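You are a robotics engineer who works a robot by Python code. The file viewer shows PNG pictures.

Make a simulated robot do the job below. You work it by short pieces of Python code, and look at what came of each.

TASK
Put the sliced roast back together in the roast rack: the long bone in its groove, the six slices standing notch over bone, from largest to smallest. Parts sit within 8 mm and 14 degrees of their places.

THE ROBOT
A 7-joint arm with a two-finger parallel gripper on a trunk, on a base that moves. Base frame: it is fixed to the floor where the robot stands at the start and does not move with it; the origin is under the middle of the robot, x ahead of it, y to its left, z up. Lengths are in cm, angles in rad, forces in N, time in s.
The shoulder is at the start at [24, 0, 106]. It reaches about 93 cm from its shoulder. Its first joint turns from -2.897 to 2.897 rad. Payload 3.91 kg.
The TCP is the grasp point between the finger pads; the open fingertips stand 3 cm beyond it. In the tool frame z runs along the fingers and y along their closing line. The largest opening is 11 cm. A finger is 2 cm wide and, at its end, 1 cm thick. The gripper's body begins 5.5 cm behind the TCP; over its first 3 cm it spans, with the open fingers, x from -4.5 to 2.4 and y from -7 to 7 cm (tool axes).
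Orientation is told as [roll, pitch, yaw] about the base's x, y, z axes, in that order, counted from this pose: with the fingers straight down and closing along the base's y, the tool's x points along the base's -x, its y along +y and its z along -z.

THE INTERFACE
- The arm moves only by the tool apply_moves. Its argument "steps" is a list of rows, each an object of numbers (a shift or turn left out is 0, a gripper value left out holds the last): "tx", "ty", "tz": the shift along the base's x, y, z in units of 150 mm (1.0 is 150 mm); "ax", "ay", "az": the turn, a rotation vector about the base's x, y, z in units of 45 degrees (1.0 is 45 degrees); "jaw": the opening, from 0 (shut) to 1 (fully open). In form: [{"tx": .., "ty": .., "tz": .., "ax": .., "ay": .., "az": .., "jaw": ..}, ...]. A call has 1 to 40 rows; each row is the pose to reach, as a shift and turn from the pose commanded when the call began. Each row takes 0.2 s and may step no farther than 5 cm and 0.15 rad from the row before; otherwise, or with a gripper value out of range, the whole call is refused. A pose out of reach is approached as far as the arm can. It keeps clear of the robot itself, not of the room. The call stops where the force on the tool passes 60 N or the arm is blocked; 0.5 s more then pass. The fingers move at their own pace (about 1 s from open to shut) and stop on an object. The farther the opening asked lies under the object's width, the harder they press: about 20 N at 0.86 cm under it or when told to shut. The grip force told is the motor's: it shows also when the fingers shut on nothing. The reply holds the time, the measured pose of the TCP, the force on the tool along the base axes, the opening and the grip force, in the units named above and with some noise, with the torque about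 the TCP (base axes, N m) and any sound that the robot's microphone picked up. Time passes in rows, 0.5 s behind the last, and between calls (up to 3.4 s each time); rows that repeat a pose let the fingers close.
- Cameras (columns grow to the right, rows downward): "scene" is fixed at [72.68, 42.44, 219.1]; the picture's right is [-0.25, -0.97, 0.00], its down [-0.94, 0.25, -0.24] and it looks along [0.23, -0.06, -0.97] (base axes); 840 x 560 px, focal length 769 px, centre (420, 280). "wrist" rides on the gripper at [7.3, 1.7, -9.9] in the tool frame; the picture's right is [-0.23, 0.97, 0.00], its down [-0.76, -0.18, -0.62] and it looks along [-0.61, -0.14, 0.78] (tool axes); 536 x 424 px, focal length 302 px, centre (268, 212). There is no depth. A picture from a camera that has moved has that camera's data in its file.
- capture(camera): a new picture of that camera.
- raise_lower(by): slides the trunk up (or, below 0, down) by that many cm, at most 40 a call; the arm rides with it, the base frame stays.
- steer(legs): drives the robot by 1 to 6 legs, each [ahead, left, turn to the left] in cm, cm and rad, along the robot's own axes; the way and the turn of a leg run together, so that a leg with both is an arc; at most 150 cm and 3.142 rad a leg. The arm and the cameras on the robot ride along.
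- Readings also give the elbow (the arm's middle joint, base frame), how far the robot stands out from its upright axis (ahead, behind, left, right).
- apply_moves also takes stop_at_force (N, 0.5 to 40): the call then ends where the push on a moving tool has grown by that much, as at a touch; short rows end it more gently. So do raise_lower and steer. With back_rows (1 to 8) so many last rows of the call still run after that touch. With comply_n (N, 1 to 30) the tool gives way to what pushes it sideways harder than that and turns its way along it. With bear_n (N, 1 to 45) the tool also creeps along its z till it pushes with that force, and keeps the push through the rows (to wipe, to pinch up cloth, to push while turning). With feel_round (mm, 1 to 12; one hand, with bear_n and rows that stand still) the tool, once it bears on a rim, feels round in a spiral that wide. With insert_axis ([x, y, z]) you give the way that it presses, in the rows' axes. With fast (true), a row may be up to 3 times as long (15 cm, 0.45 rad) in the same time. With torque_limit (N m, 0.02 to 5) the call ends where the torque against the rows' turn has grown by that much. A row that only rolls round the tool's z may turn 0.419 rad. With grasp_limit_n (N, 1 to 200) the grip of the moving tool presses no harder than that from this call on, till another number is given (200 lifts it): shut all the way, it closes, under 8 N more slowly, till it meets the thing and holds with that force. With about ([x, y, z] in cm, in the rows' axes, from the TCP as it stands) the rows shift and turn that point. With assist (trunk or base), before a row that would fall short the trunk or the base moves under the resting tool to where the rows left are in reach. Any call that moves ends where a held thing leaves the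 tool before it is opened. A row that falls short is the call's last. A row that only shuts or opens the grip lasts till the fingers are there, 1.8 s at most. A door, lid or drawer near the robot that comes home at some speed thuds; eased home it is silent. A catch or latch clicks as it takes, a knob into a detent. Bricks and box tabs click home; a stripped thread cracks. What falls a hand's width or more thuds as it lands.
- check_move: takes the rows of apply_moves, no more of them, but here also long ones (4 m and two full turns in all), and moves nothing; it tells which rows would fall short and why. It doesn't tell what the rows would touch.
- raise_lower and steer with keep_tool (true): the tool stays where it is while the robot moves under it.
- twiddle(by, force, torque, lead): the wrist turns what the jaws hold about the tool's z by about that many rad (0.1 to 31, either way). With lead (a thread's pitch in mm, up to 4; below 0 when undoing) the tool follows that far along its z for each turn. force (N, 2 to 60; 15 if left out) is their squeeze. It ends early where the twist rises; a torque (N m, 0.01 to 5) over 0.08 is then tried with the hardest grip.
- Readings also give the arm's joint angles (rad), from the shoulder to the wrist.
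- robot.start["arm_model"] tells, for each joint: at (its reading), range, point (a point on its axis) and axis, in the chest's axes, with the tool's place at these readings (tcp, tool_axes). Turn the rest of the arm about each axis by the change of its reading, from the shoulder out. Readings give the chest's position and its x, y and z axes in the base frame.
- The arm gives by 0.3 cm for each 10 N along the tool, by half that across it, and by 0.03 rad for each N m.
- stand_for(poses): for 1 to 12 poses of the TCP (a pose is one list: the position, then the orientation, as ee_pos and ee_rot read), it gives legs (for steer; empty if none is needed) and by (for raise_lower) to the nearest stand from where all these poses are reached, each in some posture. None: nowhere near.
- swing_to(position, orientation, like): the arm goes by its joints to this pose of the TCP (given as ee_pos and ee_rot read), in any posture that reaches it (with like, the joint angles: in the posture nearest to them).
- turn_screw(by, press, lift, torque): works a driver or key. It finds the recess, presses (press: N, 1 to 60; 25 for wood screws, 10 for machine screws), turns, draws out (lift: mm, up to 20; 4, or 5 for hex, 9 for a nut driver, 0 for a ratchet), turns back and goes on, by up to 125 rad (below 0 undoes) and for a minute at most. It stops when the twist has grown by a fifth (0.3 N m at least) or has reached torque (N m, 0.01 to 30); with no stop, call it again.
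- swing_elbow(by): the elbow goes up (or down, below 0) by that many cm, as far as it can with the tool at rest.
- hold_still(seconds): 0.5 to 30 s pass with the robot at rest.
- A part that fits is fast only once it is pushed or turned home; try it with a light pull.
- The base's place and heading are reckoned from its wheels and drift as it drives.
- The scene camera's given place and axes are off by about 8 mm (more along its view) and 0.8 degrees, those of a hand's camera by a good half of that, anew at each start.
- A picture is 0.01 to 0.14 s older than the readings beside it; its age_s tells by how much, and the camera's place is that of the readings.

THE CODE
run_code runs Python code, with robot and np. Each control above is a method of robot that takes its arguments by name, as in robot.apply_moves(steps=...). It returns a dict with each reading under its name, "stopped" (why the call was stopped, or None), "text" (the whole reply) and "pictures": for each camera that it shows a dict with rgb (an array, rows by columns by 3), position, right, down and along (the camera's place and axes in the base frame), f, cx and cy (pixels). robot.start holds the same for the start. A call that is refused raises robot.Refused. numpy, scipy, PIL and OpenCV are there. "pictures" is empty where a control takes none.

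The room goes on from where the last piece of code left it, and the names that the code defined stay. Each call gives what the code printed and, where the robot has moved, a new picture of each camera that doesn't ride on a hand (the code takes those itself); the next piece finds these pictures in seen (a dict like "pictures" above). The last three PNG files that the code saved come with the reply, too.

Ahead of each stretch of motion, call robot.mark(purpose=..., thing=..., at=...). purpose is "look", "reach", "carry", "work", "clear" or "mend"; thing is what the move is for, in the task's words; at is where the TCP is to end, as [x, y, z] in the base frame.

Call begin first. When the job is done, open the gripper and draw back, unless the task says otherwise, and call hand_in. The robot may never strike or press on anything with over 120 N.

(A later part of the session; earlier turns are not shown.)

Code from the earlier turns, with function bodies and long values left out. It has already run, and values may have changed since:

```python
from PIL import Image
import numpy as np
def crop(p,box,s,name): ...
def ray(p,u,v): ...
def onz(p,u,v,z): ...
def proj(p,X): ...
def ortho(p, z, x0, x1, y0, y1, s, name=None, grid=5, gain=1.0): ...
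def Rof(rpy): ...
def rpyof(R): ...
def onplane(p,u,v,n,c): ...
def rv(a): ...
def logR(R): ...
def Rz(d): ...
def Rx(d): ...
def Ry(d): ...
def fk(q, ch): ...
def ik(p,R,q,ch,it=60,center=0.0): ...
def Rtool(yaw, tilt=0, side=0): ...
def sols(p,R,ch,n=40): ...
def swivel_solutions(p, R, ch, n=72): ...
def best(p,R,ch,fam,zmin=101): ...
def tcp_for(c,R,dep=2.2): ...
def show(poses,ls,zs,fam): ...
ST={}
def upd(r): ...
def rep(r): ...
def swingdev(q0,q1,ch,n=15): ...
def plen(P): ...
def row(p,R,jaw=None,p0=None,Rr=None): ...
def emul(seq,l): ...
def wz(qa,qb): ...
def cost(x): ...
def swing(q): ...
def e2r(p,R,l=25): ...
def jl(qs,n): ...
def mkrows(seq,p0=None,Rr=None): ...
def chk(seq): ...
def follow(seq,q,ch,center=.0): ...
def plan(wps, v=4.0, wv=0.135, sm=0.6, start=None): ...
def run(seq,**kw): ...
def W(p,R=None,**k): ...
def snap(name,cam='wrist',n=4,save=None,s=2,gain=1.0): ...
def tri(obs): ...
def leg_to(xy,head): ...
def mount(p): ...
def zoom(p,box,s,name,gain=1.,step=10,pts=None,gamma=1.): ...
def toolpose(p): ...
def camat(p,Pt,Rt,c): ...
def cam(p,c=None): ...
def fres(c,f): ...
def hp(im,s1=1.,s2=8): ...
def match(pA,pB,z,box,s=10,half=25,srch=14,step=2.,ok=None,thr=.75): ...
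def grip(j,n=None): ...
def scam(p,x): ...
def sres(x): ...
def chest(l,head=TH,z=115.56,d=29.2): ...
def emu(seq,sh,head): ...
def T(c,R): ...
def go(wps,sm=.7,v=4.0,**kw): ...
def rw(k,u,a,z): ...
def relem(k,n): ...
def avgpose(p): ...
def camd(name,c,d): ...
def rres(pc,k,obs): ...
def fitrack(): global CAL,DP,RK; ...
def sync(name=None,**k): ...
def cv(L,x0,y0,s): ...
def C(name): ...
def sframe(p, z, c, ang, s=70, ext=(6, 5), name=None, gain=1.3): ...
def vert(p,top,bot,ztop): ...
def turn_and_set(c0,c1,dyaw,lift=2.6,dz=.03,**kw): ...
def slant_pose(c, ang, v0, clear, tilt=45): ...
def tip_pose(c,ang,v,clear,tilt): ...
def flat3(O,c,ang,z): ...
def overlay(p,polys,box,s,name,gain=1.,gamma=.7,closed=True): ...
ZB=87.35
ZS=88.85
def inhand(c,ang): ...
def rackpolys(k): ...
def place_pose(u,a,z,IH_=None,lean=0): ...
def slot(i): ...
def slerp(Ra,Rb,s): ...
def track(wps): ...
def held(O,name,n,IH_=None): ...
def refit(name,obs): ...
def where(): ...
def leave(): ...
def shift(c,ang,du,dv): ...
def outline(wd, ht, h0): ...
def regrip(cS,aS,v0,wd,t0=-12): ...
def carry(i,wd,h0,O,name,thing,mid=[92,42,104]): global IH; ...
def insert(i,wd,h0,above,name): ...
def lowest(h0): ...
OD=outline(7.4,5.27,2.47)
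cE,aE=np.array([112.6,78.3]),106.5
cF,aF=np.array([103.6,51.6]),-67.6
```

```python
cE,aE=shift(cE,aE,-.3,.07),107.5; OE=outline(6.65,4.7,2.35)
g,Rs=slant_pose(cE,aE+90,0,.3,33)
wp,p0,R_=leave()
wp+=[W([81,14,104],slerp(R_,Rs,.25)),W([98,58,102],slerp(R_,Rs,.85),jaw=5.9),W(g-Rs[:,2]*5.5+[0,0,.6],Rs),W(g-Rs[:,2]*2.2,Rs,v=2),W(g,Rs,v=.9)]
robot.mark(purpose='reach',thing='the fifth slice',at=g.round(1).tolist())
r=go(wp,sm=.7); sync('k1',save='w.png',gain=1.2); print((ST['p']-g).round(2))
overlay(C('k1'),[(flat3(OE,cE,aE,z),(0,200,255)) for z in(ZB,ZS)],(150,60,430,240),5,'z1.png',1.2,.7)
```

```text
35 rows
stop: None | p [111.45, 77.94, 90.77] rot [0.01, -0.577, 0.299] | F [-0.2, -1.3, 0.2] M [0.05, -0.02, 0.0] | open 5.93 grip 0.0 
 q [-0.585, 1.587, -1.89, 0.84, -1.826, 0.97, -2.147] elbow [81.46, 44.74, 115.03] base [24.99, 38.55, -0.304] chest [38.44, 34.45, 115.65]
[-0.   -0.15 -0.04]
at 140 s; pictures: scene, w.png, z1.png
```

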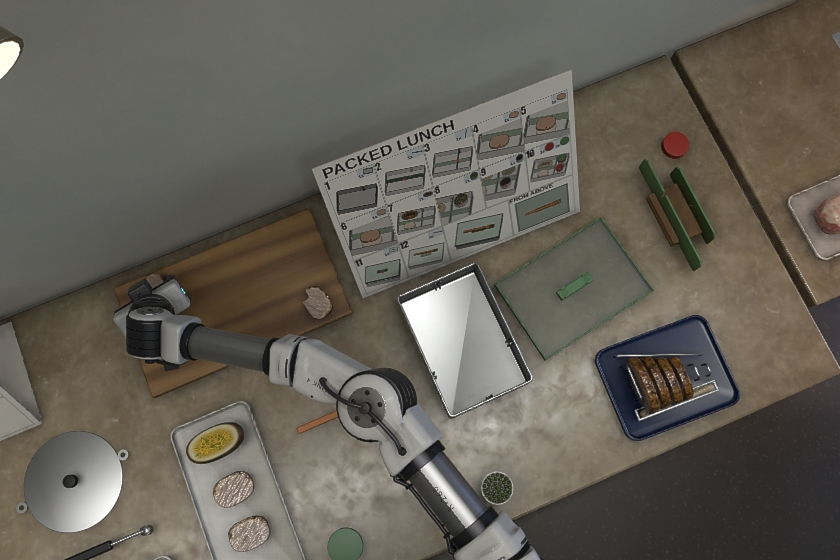

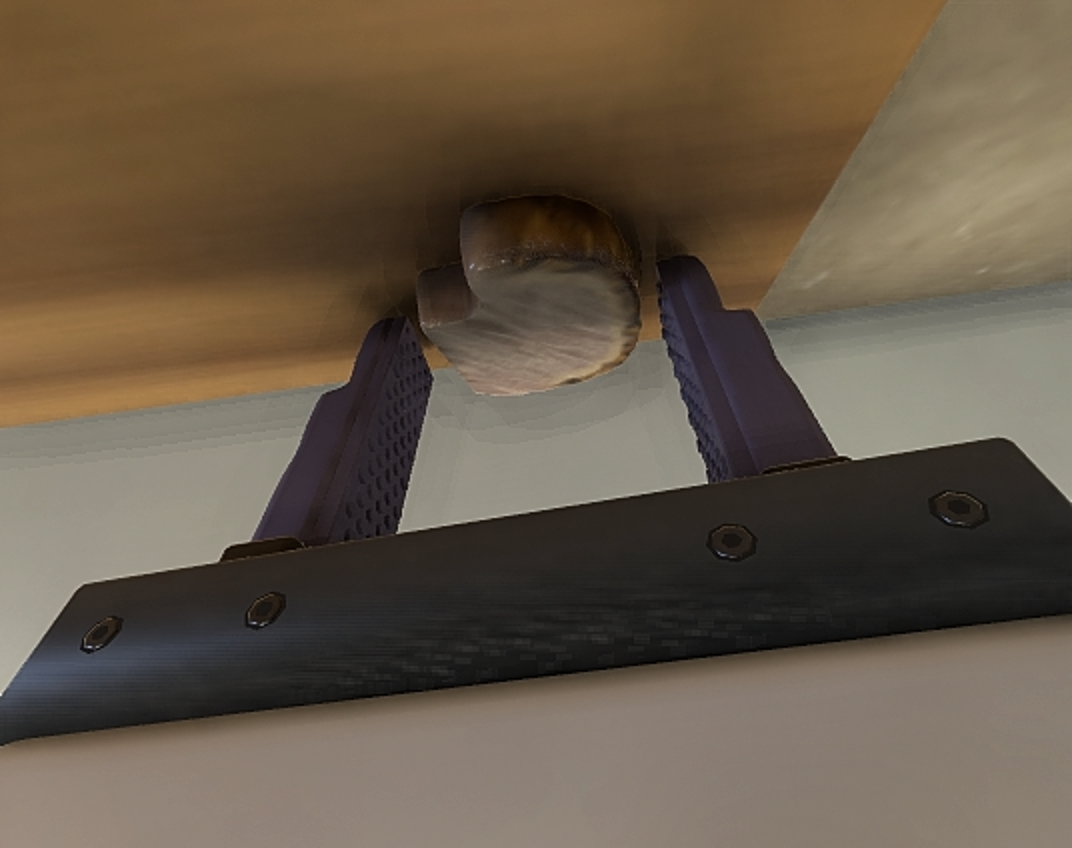

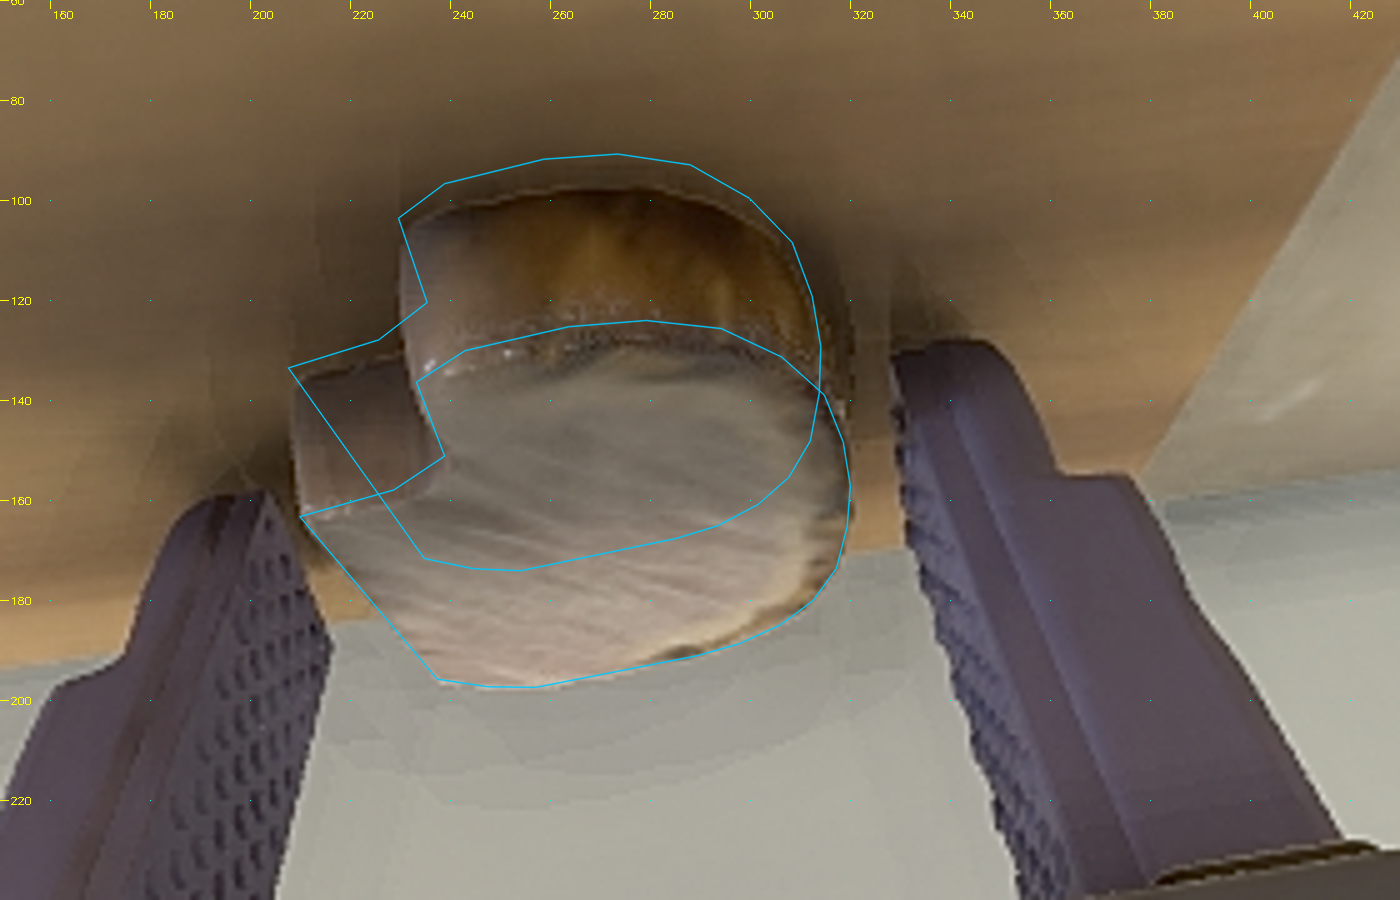

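```python
r=grip(0,9); sync('k2'); assert 4.3<r['opening']<5.1
cE0=shift(cE,aE,.08,-.1); cS=np.array([104.5,61.5]); aS=119.5
robot.mark(purpose='carry',thing='the fifth slice',at=[103.5,60.9,90.8])
p0,Rs=ST['p'].copy(),ST['R'].copy(); M=Rz(aS-aE); e=np.r_[cS,0]+M@(p0-np.r_[cE0,0])
r=go([W(p0+[-.2,-.3,1.5],v=1.3),W(e+[.5,1,1.6],M@Rs),W(e+[0,0,.5],v=1.2),W(e+[0,0,.03],v=.45)],sm=.55)
sync('k3',save='w.png',gain=1.2); print((ST['p']-e).round(2))
overlay(C('k3'),[(flat3(OE,cS,aS,z),(0,200,255)) for z in(ZB,ZS)],(170,70,370,230),7,'z1.png',1.2,.7)
```

```text
stop: None | p [111.43, 77.96, 90.78] rot [0.009, -0.577, 0.299] | F [0.0, 0.4, -0.7] M [-0.01, -0.01, 0.01] | open 4.78 grip 7.8 
 q [-0.585, 1.588, -1.89, 0.841, -1.826, 0.97, -2.149] elbow [81.47, 44.8, 114.93] base [24.99, 38.55, -0.304] chest [38.44, 34.46, 115.65]
10 rows
stop: None | p [103.61, 60.92, 90.84] rot [0.011, -0.577, 0.51] | F [0.6, 0.4, -0.5] M [0.03, -0.01, 0.0] | open 4.78 grip 7.8 
 q [0.016, 1.752, -1.936, 1.716, -1.99, 0.846, -2.014] elbow [82.72, 23.52, 121.09] base [24.99, 38.55, -0.304] chest [38.45, 34.45, 115.65]
[-0.03 -0.1   0.14]
at 144 s; pictures: scene, w.png, z1.png
```

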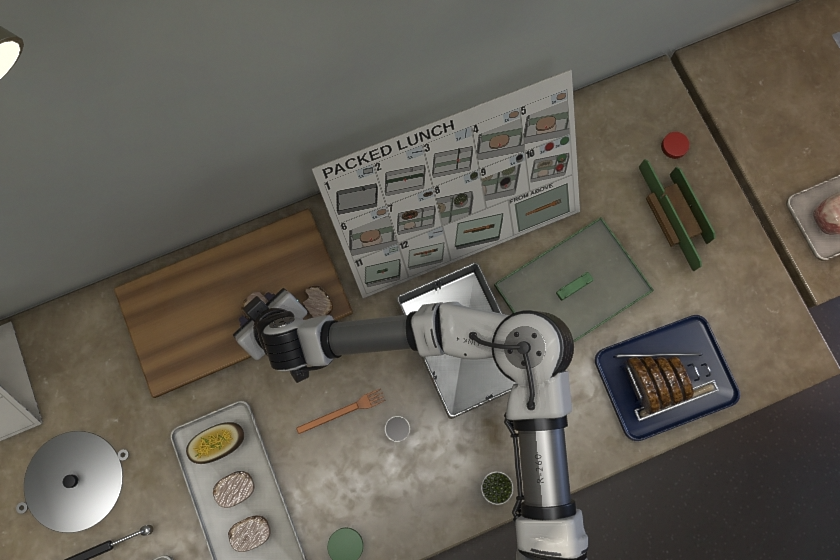

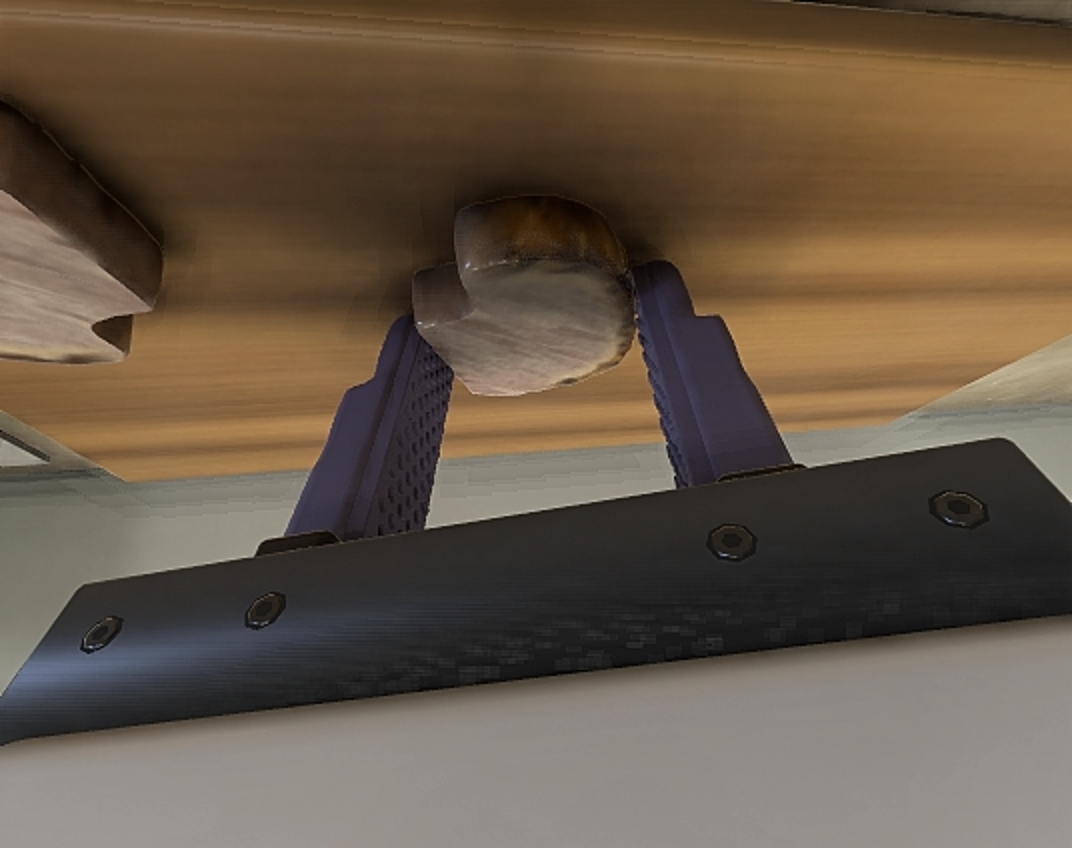

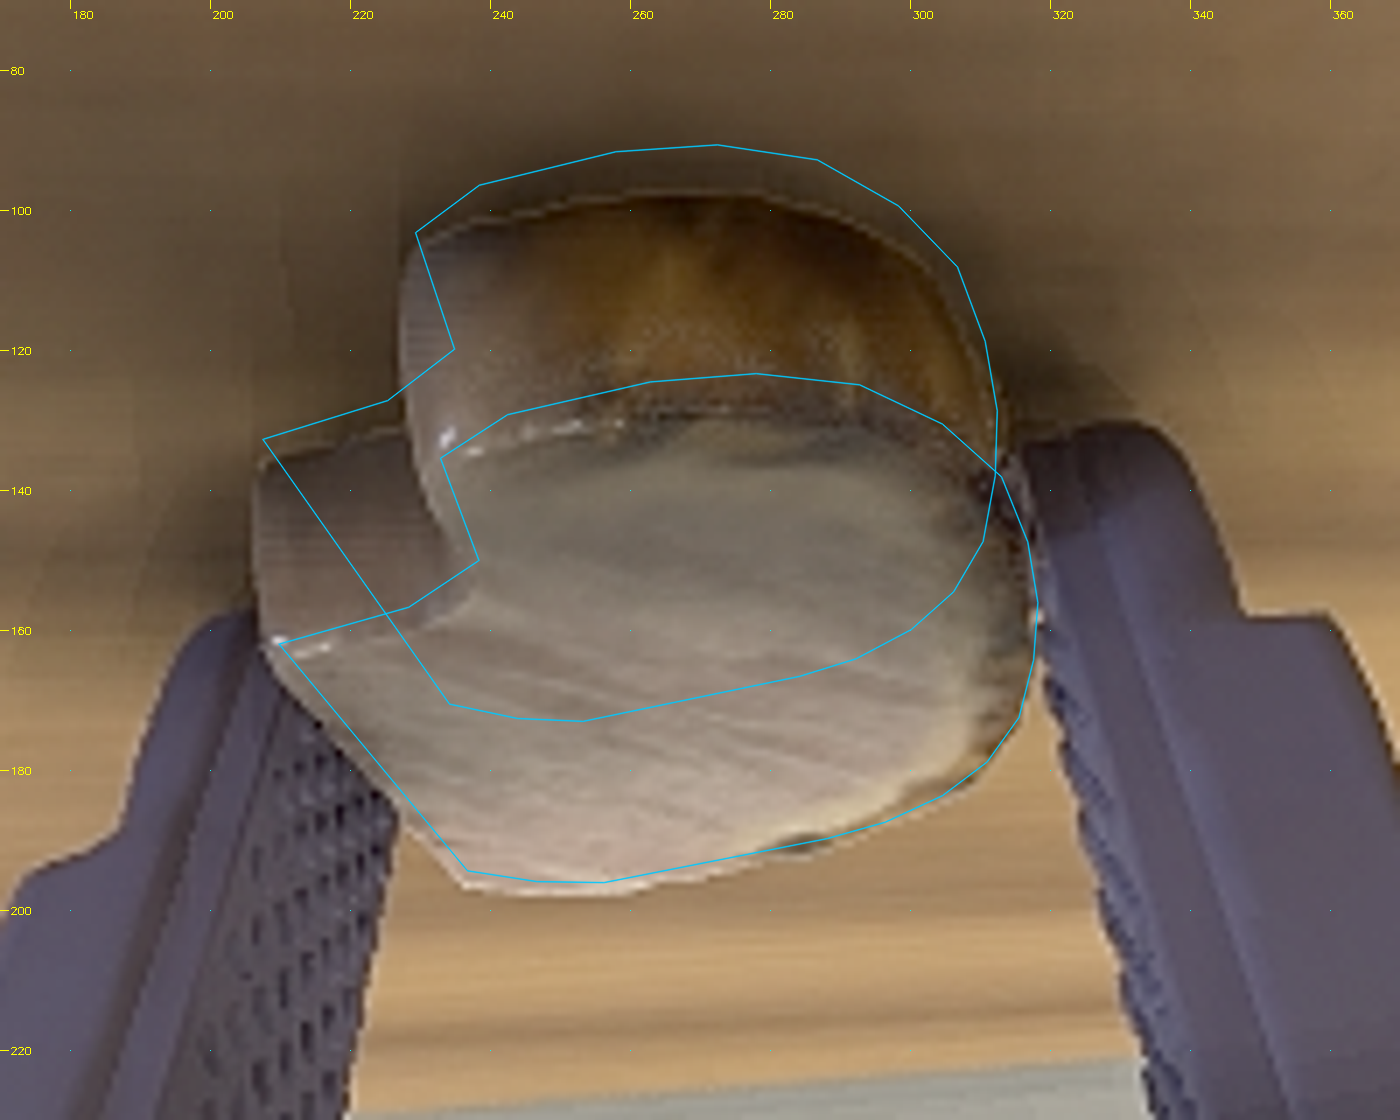

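```python
cS=shift(cS,aS,.0,-.06)
g,Rs=slant_pose(cS,aS,-.03,.14)
robot.mark(purpose='reach',thing='the fifth slice',at=g.round(1).tolist())
r=grip(5.8)
p0,R_=ST['p'].copy(),ST['R'].copy()
wp=[W(p0+[0,0,2.1],v=1.4,jaw=6.6)]
for s in(.25,.5,.75,1.): wp.append(W(*slant_pose(cS,aS+90*(1-s),.5*s,2.5 if s<1 else 2.2,33+12*s),jaw=7.7))
wp+=[W(g+[0,0,.5],Rs,v=1.2),W(g,Rs,v=.4)]
r=go(wp,sm=.5); sync('k4',save='w.png',gain=1.2); print((ST['p']-g).round(2))
overlay(C('k4'),[(flat3(OE,cS,aS,z),(0,200,255)) for z in(ZB,ZS)],(160,85,380,220),6,'z1.png',1.2,.7)
```

```text
stop: None | p [103.61, 60.92, 90.84] rot [0.011, -0.577, 0.51] | F [-0.1, -0.8, 0.6] M [0.01, -0.01, 0.0] | open 5.8 grip 0.1 
 q [0.016, 1.752, -1.936, 1.717, -1.99, 0.846, -2.016] elbow [82.72, 23.52, 121.09] base [24.99, 38.55, -0.304] chest [38.44, 34.46, 115.65]
18 rows
stop: None | p [103.9, 62.89, 90.31] rot [-0.009, -0.782, -1.052] | F [0.2, -0.6, 0.9] M [0.03, -0.03, 0.0] | open 7.72 grip 0.1 
 q [-0.576, 1.6, -1.976, 0.993, -1.894, 1.787, -0.836] elbow [81.92, 43.99, 115.45] base [24.99, 38.55, -0.304] chest [38.44, 34.45, 115.66]
[-0.03  0.23 -0.06]
at 148 s; pictures: scene, w.png, z1.png
```

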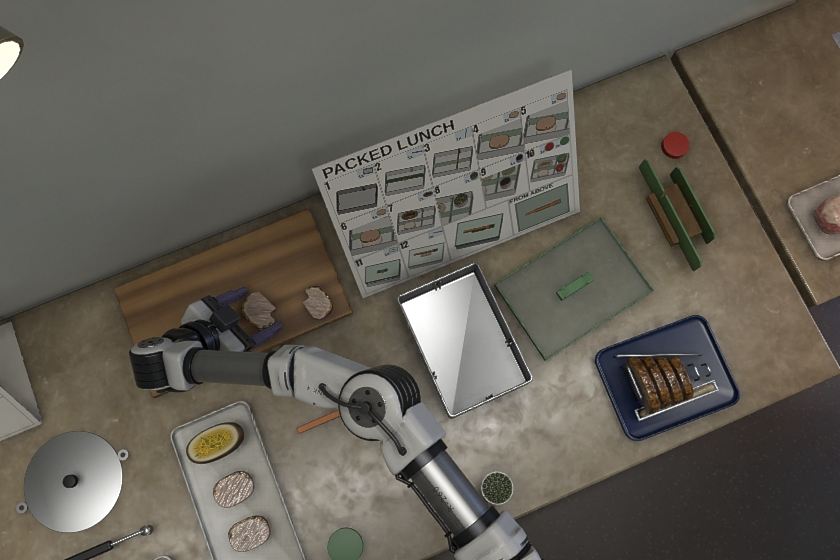

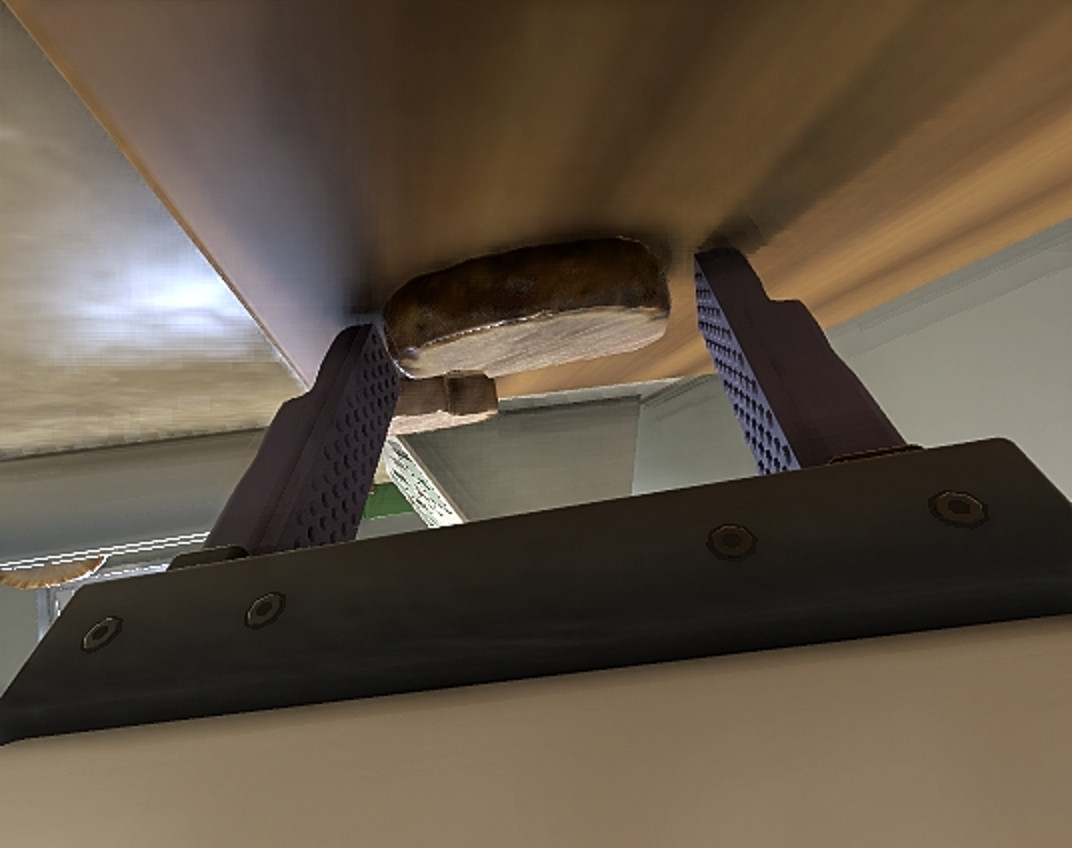

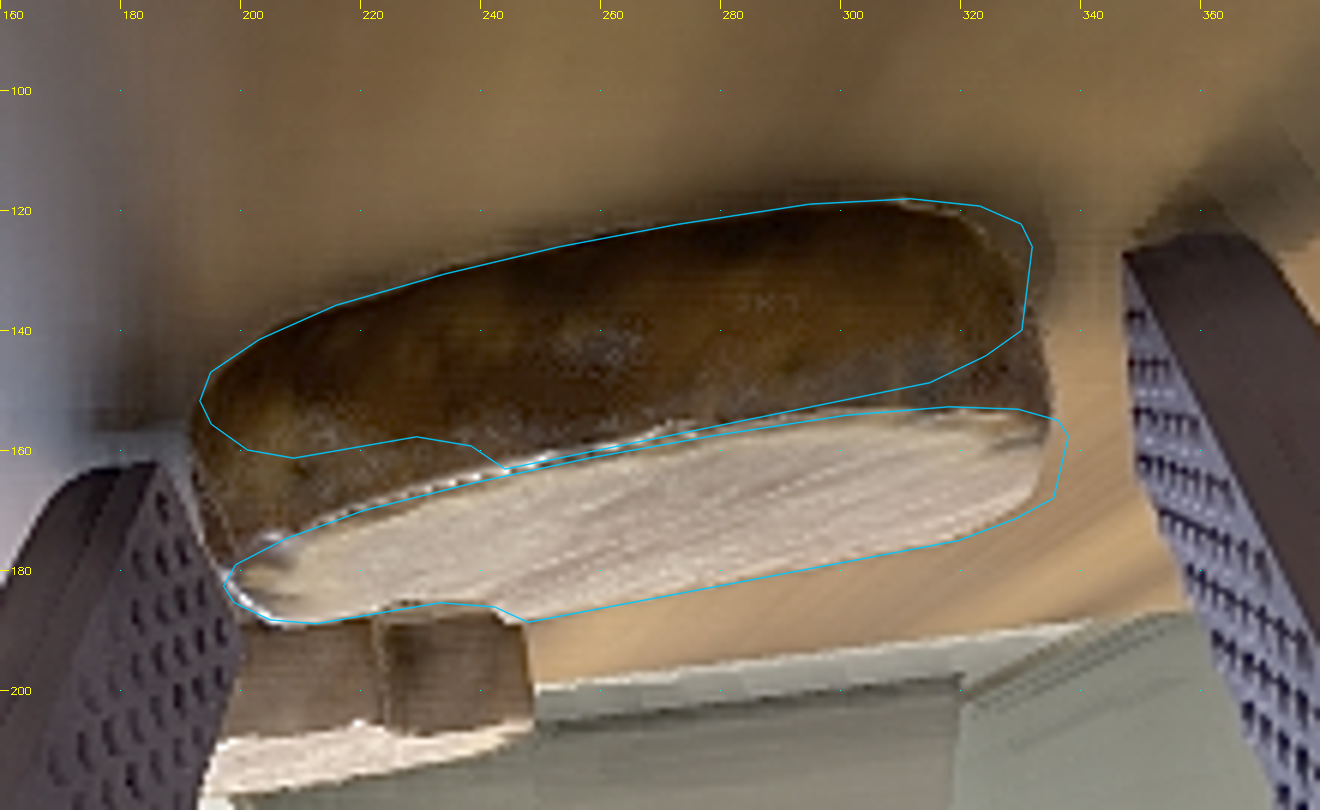

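```python
r=grip(0,11); sync('k5'); IH=inhand(cS,aS); print(IH[0]); IH[0][1]=0
overlay(C('k5'),[(held(OE,'k5',n),(0,200,255)) for n in(-.75,.75)],(160,85,380,220),6,'z1.png',1.3,.7)
```

```text
stop: None | p [104.05, 62.64, 90.25] rot [-0.005, -0.79, -1.056] | F [1.2, -0.9, 1.8] M [-0.02, -0.18, -0.03] | open 6.69 grip 9.3 
 q [-0.578, 1.6, -1.979, 0.99, -1.897, 1.787, -0.836] elbow [81.67, 44.49, 115.56] base [24.99, 38.55, -0.304] chest [38.43, 34.45, 115.66]
[ 0.54905841 -0.13861697  2.46615873]
at 150 s; pictures: scene, z1.png
```

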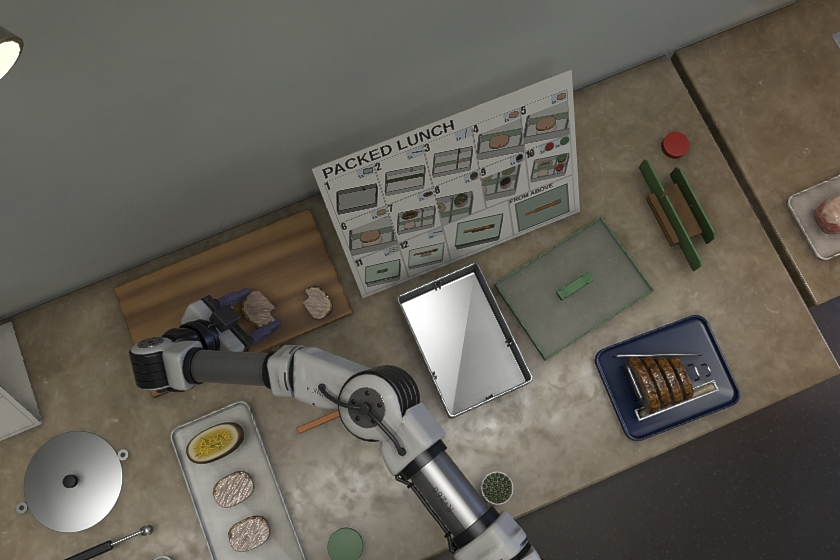

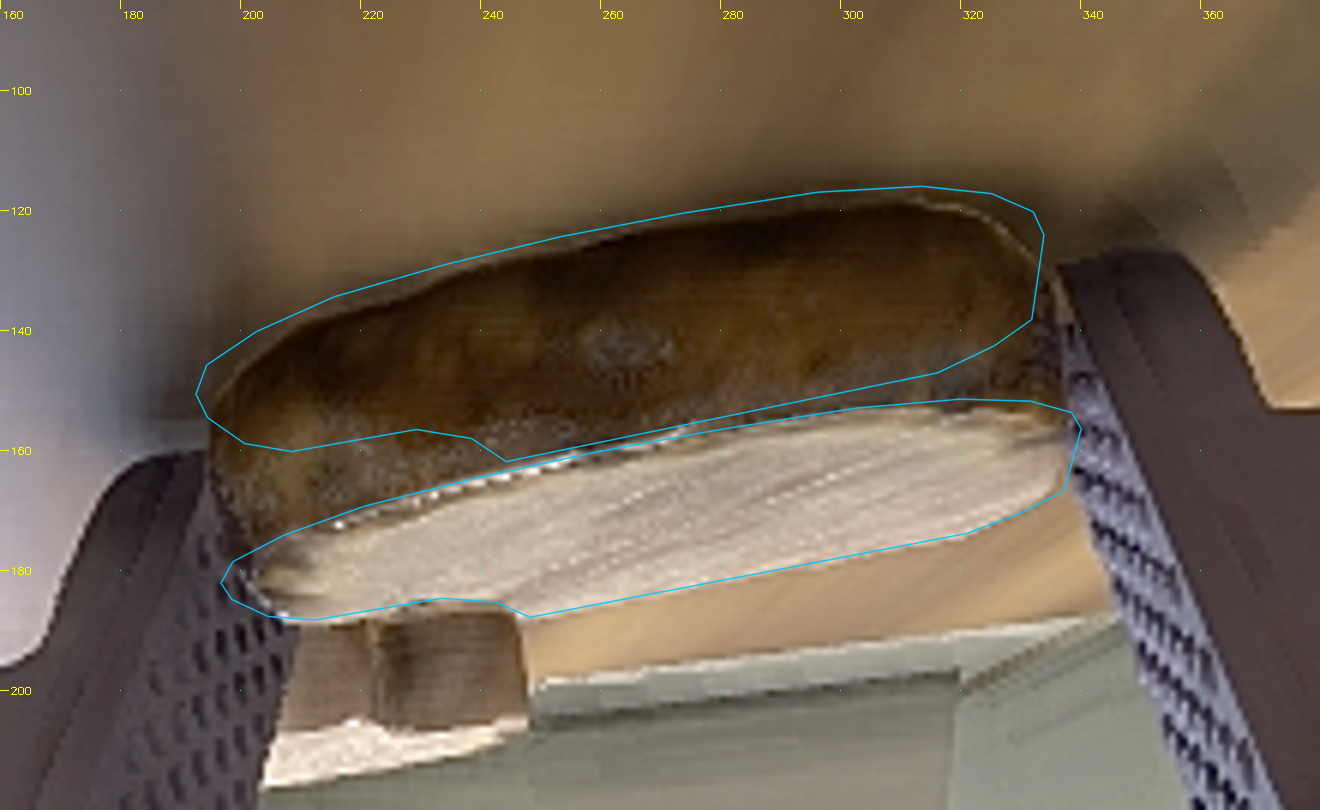

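```python
carry(4,6.67,2.35,OE,'l1','the fifth slice',mid=[90,40,104])
```

```text
29 rows
stop: None | p [74.47, -8.34, 94.19] rot [-0.003, 0.782, -1.483] | F [-1.1, -0.5, -1.2] M [-0.03, 0.01, -0.02] | open 6.69 grip 9.0 
 q [1.449, 1.484, -1.677, 1.306, -0.944, 1.838, -2.046] elbow [44.73, -4.68, 113.58] base [24.99, 38.55, -0.304] chest [38.33, 34.46, 116.92]
(array([ 2.69, -3.22,  6.33]), array([ 0., -0.,  0.])) goal 2.835 -3.2979602217245985
at 156 s; pictures: scene, z1.png, z2.png
```

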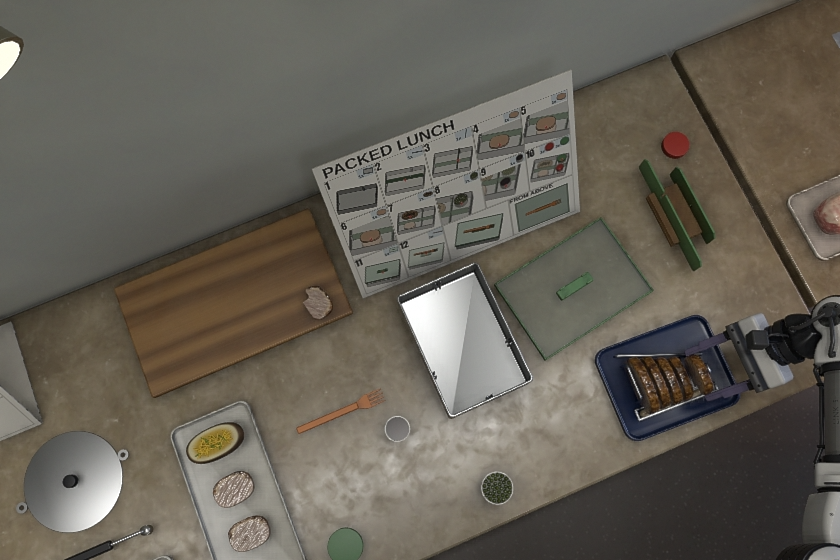

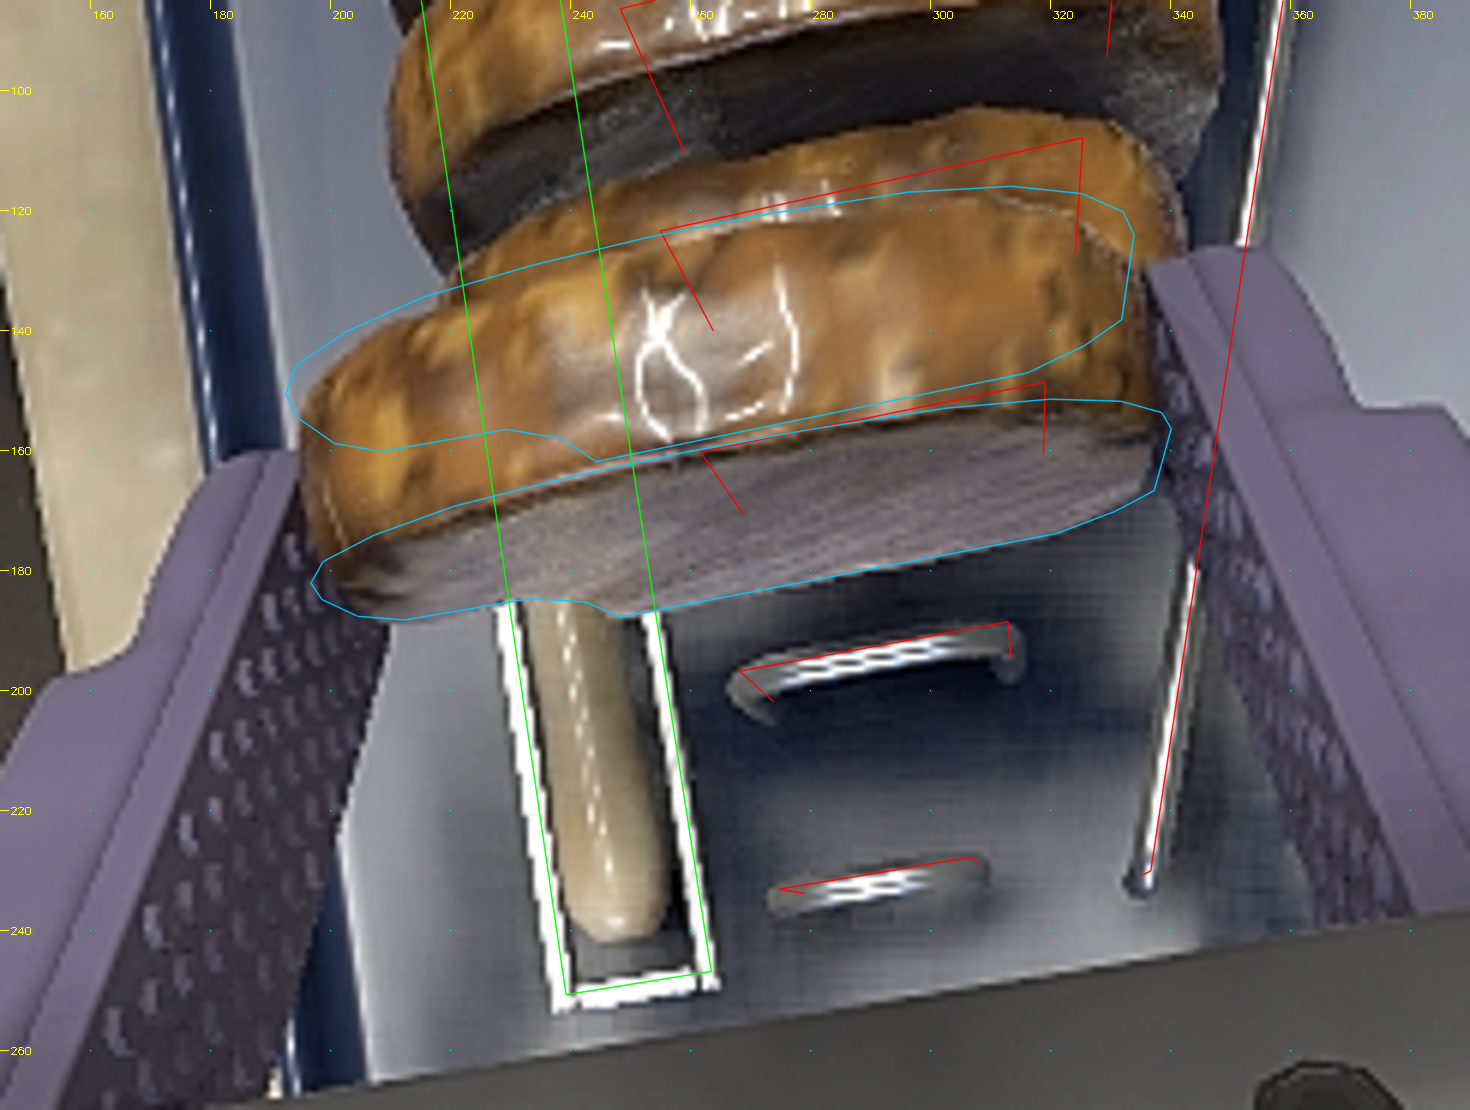

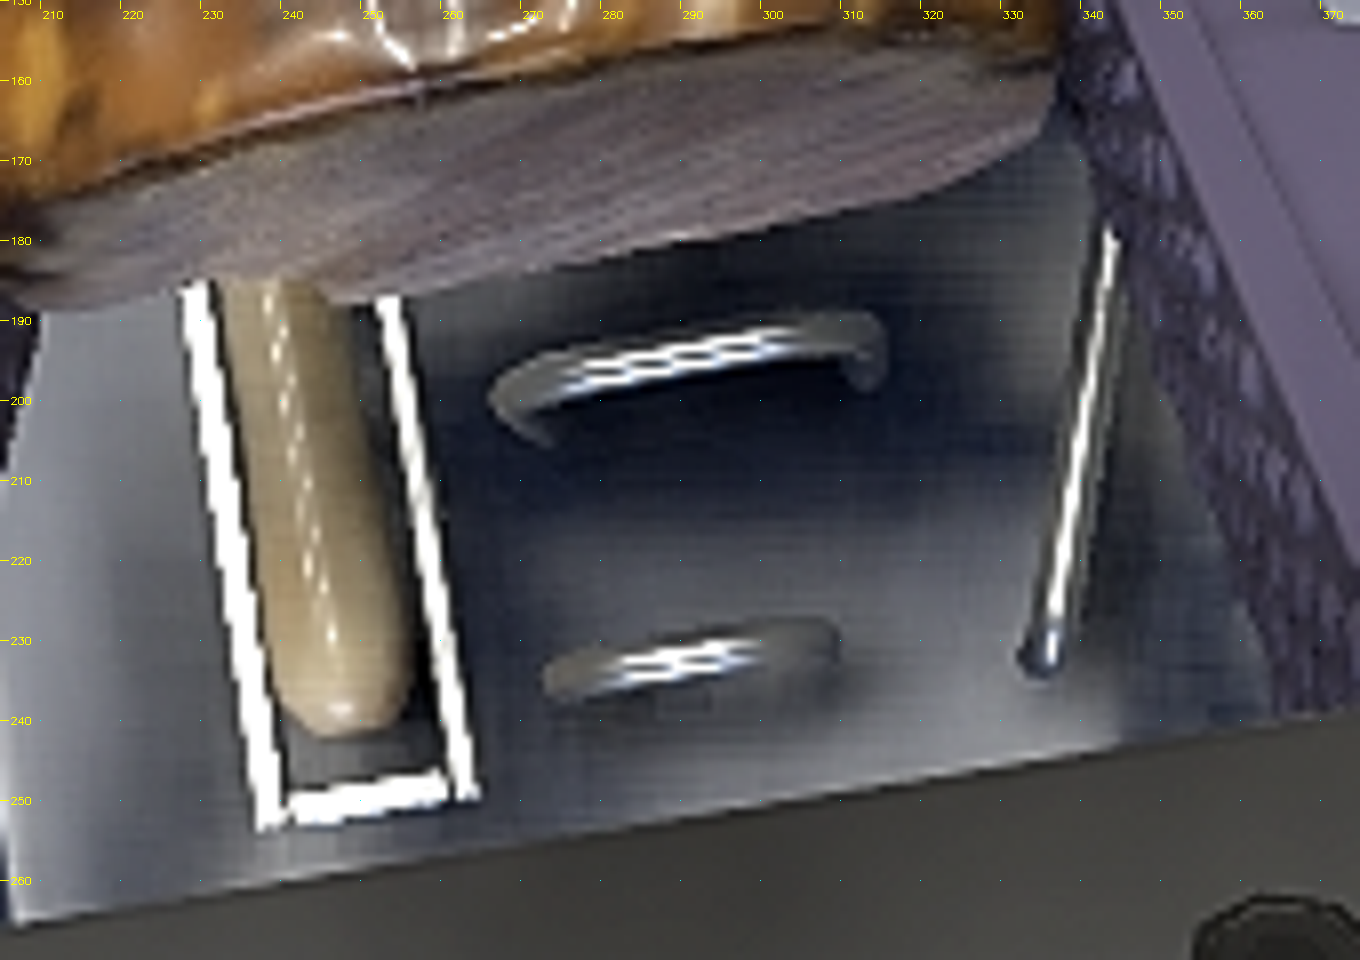

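```python
refit('l1',cv([('T5',590,374),('T5',770,343),('T6',630,669),('T6',740,651),('go',195,292),('go',266,810),('gi',387,303),('gi',463,780),('rt',1110,245),('rt',1056,620),('gs',368,799)],205,150,8))
print(where(),lowest(2.35))
r=insert(4,6.67,2.35,1.62-lowest(2.35),'l2')
```

```text
rack shift [-0.03 -0.1  -0.2 ] res [ 0.   0.2  0.1  0.1 -0.2  0.2  0.2 -0.3  0.3 -0.2 -0.5]
(array([ 2.74, -3.1 ,  6.33]), array([ 0. , -0. ,  0.2])) 0.8799378053467353
8 rows
stop: None | p [74.5, -8.46, 90.91] rot [-0.003, 0.782, -1.483] | F [0.4, -0.3, 0.0] M [-0.01, -0.01, 0.01] | open 6.69 grip 9.0 
 q [1.426, 1.48, -1.759, 1.269, -0.937, 1.782, -2.107] elbow [45.64, -4.65, 113.22] base [24.99, 38.55, -0.304] chest [38.34, 34.45, 116.92]
(array([ 2.78, -3.21,  3.12]), array([ 0.1, -0.1,  0.2])) goal 2.835 -3.2979602217245985 3.0900621946532647
at 159 s; pictures: scene, w.png
```

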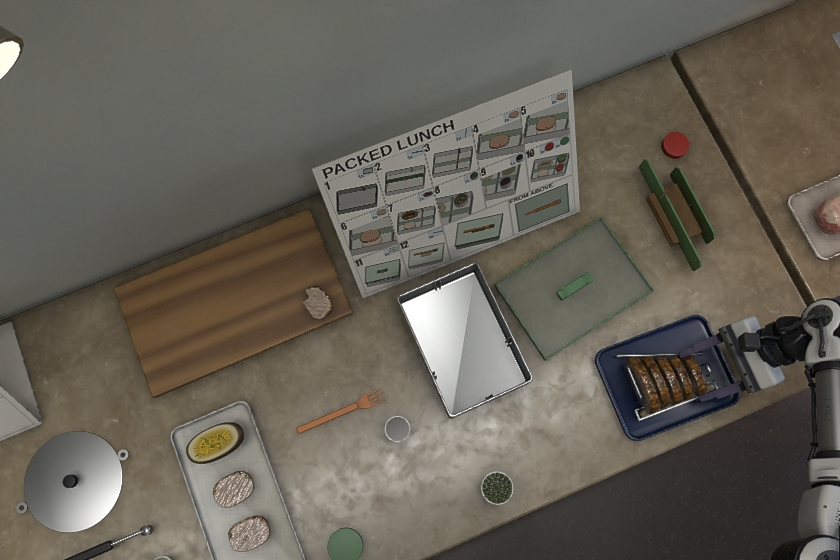

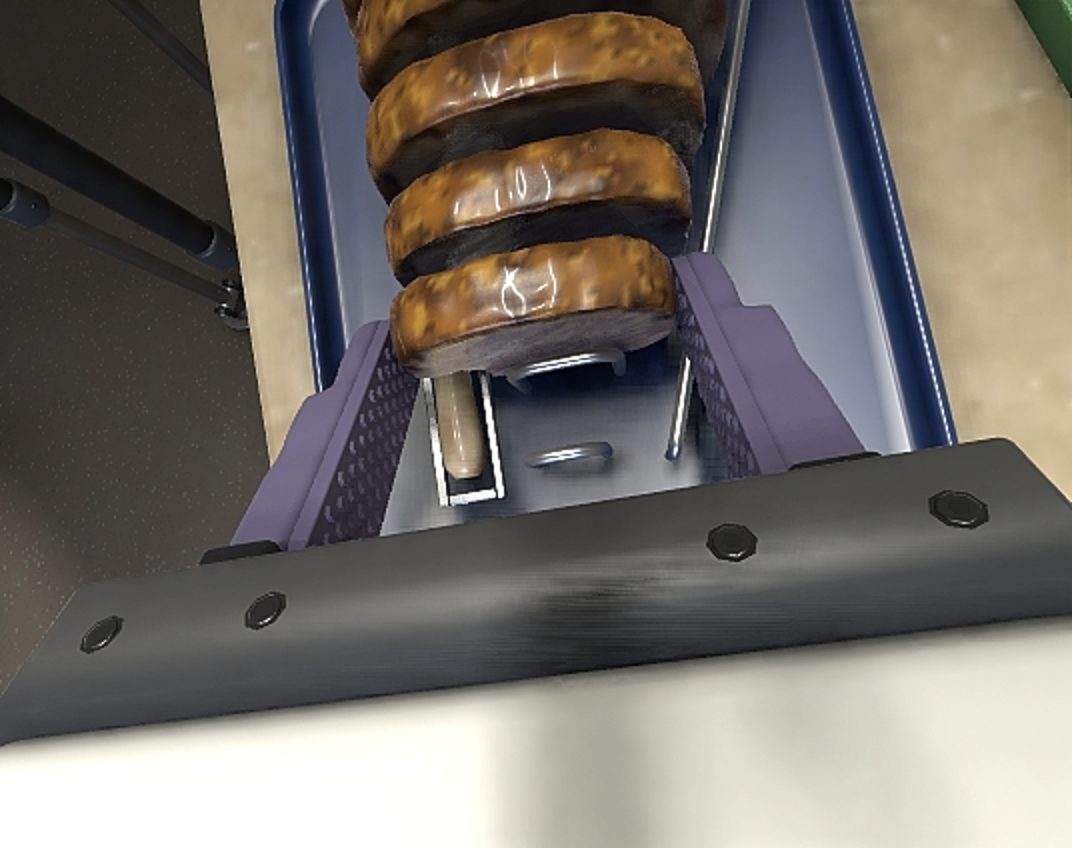

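```python
robot.mark(purpose='clear',thing='the fifth slice',at=(ST['p']-ST['R'][:,2]*3+[0,0,8]).round(1).tolist())
r=grip(7.6); sync('l3',save='w2.png',gain=1.2)
cF,aF=shift(cF,aF,.06,0),-69.3; OF=outline(5.87,4.2,2.03)
g,Rs=tip_pose(cF,aF,0,.3,-15)
wp,p0,R_=leave()
wp+=[W([79,8,104],Rtool(250,-33)),W([87,28,104],Rtool(190,-15)),W([96,48,102],Rtool(130,-13),jaw=7.1),W(g-Rs[:,2]*6,Rs),W(g-Rs[:,2]*2.2,Rs,v=2),W(g,Rs,v=.9)]
track(wp)
robot.mark(purpose='reach',thing='the smallest slice',at=g.round(1).tolist())
r=go(wp,sm=.7); sync('m1',save='w.png',gain=1.2); print((ST['p']-g).round(2))
sframe(C('m1'),88.7,cF,aF,90,ext=(5,4),name='o.png',gain=1.2)
```

```text
stop: None | p [74.51, -8.45, 90.91] rot [-0.001, 0.782, -1.483] | F [0.3, -0.1, -0.5] M [-0.02, -0.01, 0.0] | open 7.59 grip 0.0 
 q [1.426, 1.48, -1.759, 1.269, -0.937, 1.78, -2.107] elbow [45.64, -4.65, 113.22] base [24.99, 38.55, -0.304] chest [38.33, 34.46, 116.92]
[ 1.42  1.51 -1.75  1.25 -0.91  1.8  -2.11] el [ 46.  -5. 114.] wr [ 76. -24. 107.] tcp [75. -9. 93.]
[ 1.47  1.65 -1.68  1.38 -0.78  1.79 -1.95] el [ 44.  -4. 119.] wr [ 76. -22. 116.] tcp [ 75.  -8. 101.]
[ 1.61  1.76 -1.59  2.01 -0.84  1.27 -1.26] el [ 39.  -3. 124.] wr [ 75.  -3. 121.] tcp [ 79.   7. 104.]
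[ 1.48  1.95 -1.56  2.3  -1.1   0.93 -0.32] el [ 44.  -2. 130.] wr [ 77.  11. 123.] tcp [ 83.  17. 104.]
[ 1.08  2.05 -1.55  2.34 -1.4   1.05  0.78] el [ 57.   1. 133.] wr [ 81.  26. 124.] tcp [ 87.  27. 104.]
[ 0.61  1.95 -1.59  2.17 -1.52  1.34  1.6 ] el [ 71.   7. 130.] wr [ 87.  39. 123.] tcp [ 91.  38. 103.]
[ 0.2   1.86 -1.67  1.83 -1.51  1.53  2.17] el [ 80.  18. 127.] wr [ 93.  51. 122.] tcp [ 96.  48. 102.]
[-0.09  1.7  -1.81  1.4  -1.58  1.55  2.38] el [ 84.  27. 121.] wr [101.  58. 114.] tcp [103.  53.  94.]
[-0.08  1.64 -1.83  1.39 -1.64  1.52  2.38] el [ 84.  27. 119.] wr [101.  57. 111.] tcp [103.  52.  91.]
35 rows
stop: None | p [103.32, 52.24, 90.81] rot [0.004, 0.263, 1.93] | F [0.5, 0.1, 0.5] M [-0.01, 0.0, 0.0] | open 7.08 grip 0.1 
 q [-0.093, 1.686, -1.883, 1.389, -1.581, 1.478, 2.381] elbow [83.99, 27.4, 120.1] base [24.99, 38.55, -0.304] chest [38.33, 34.46, 116.92]
[ 0.13 -0.1  -0.1 ]
at 167 s; pictures: scene, w2.png, w.png, o.png
```

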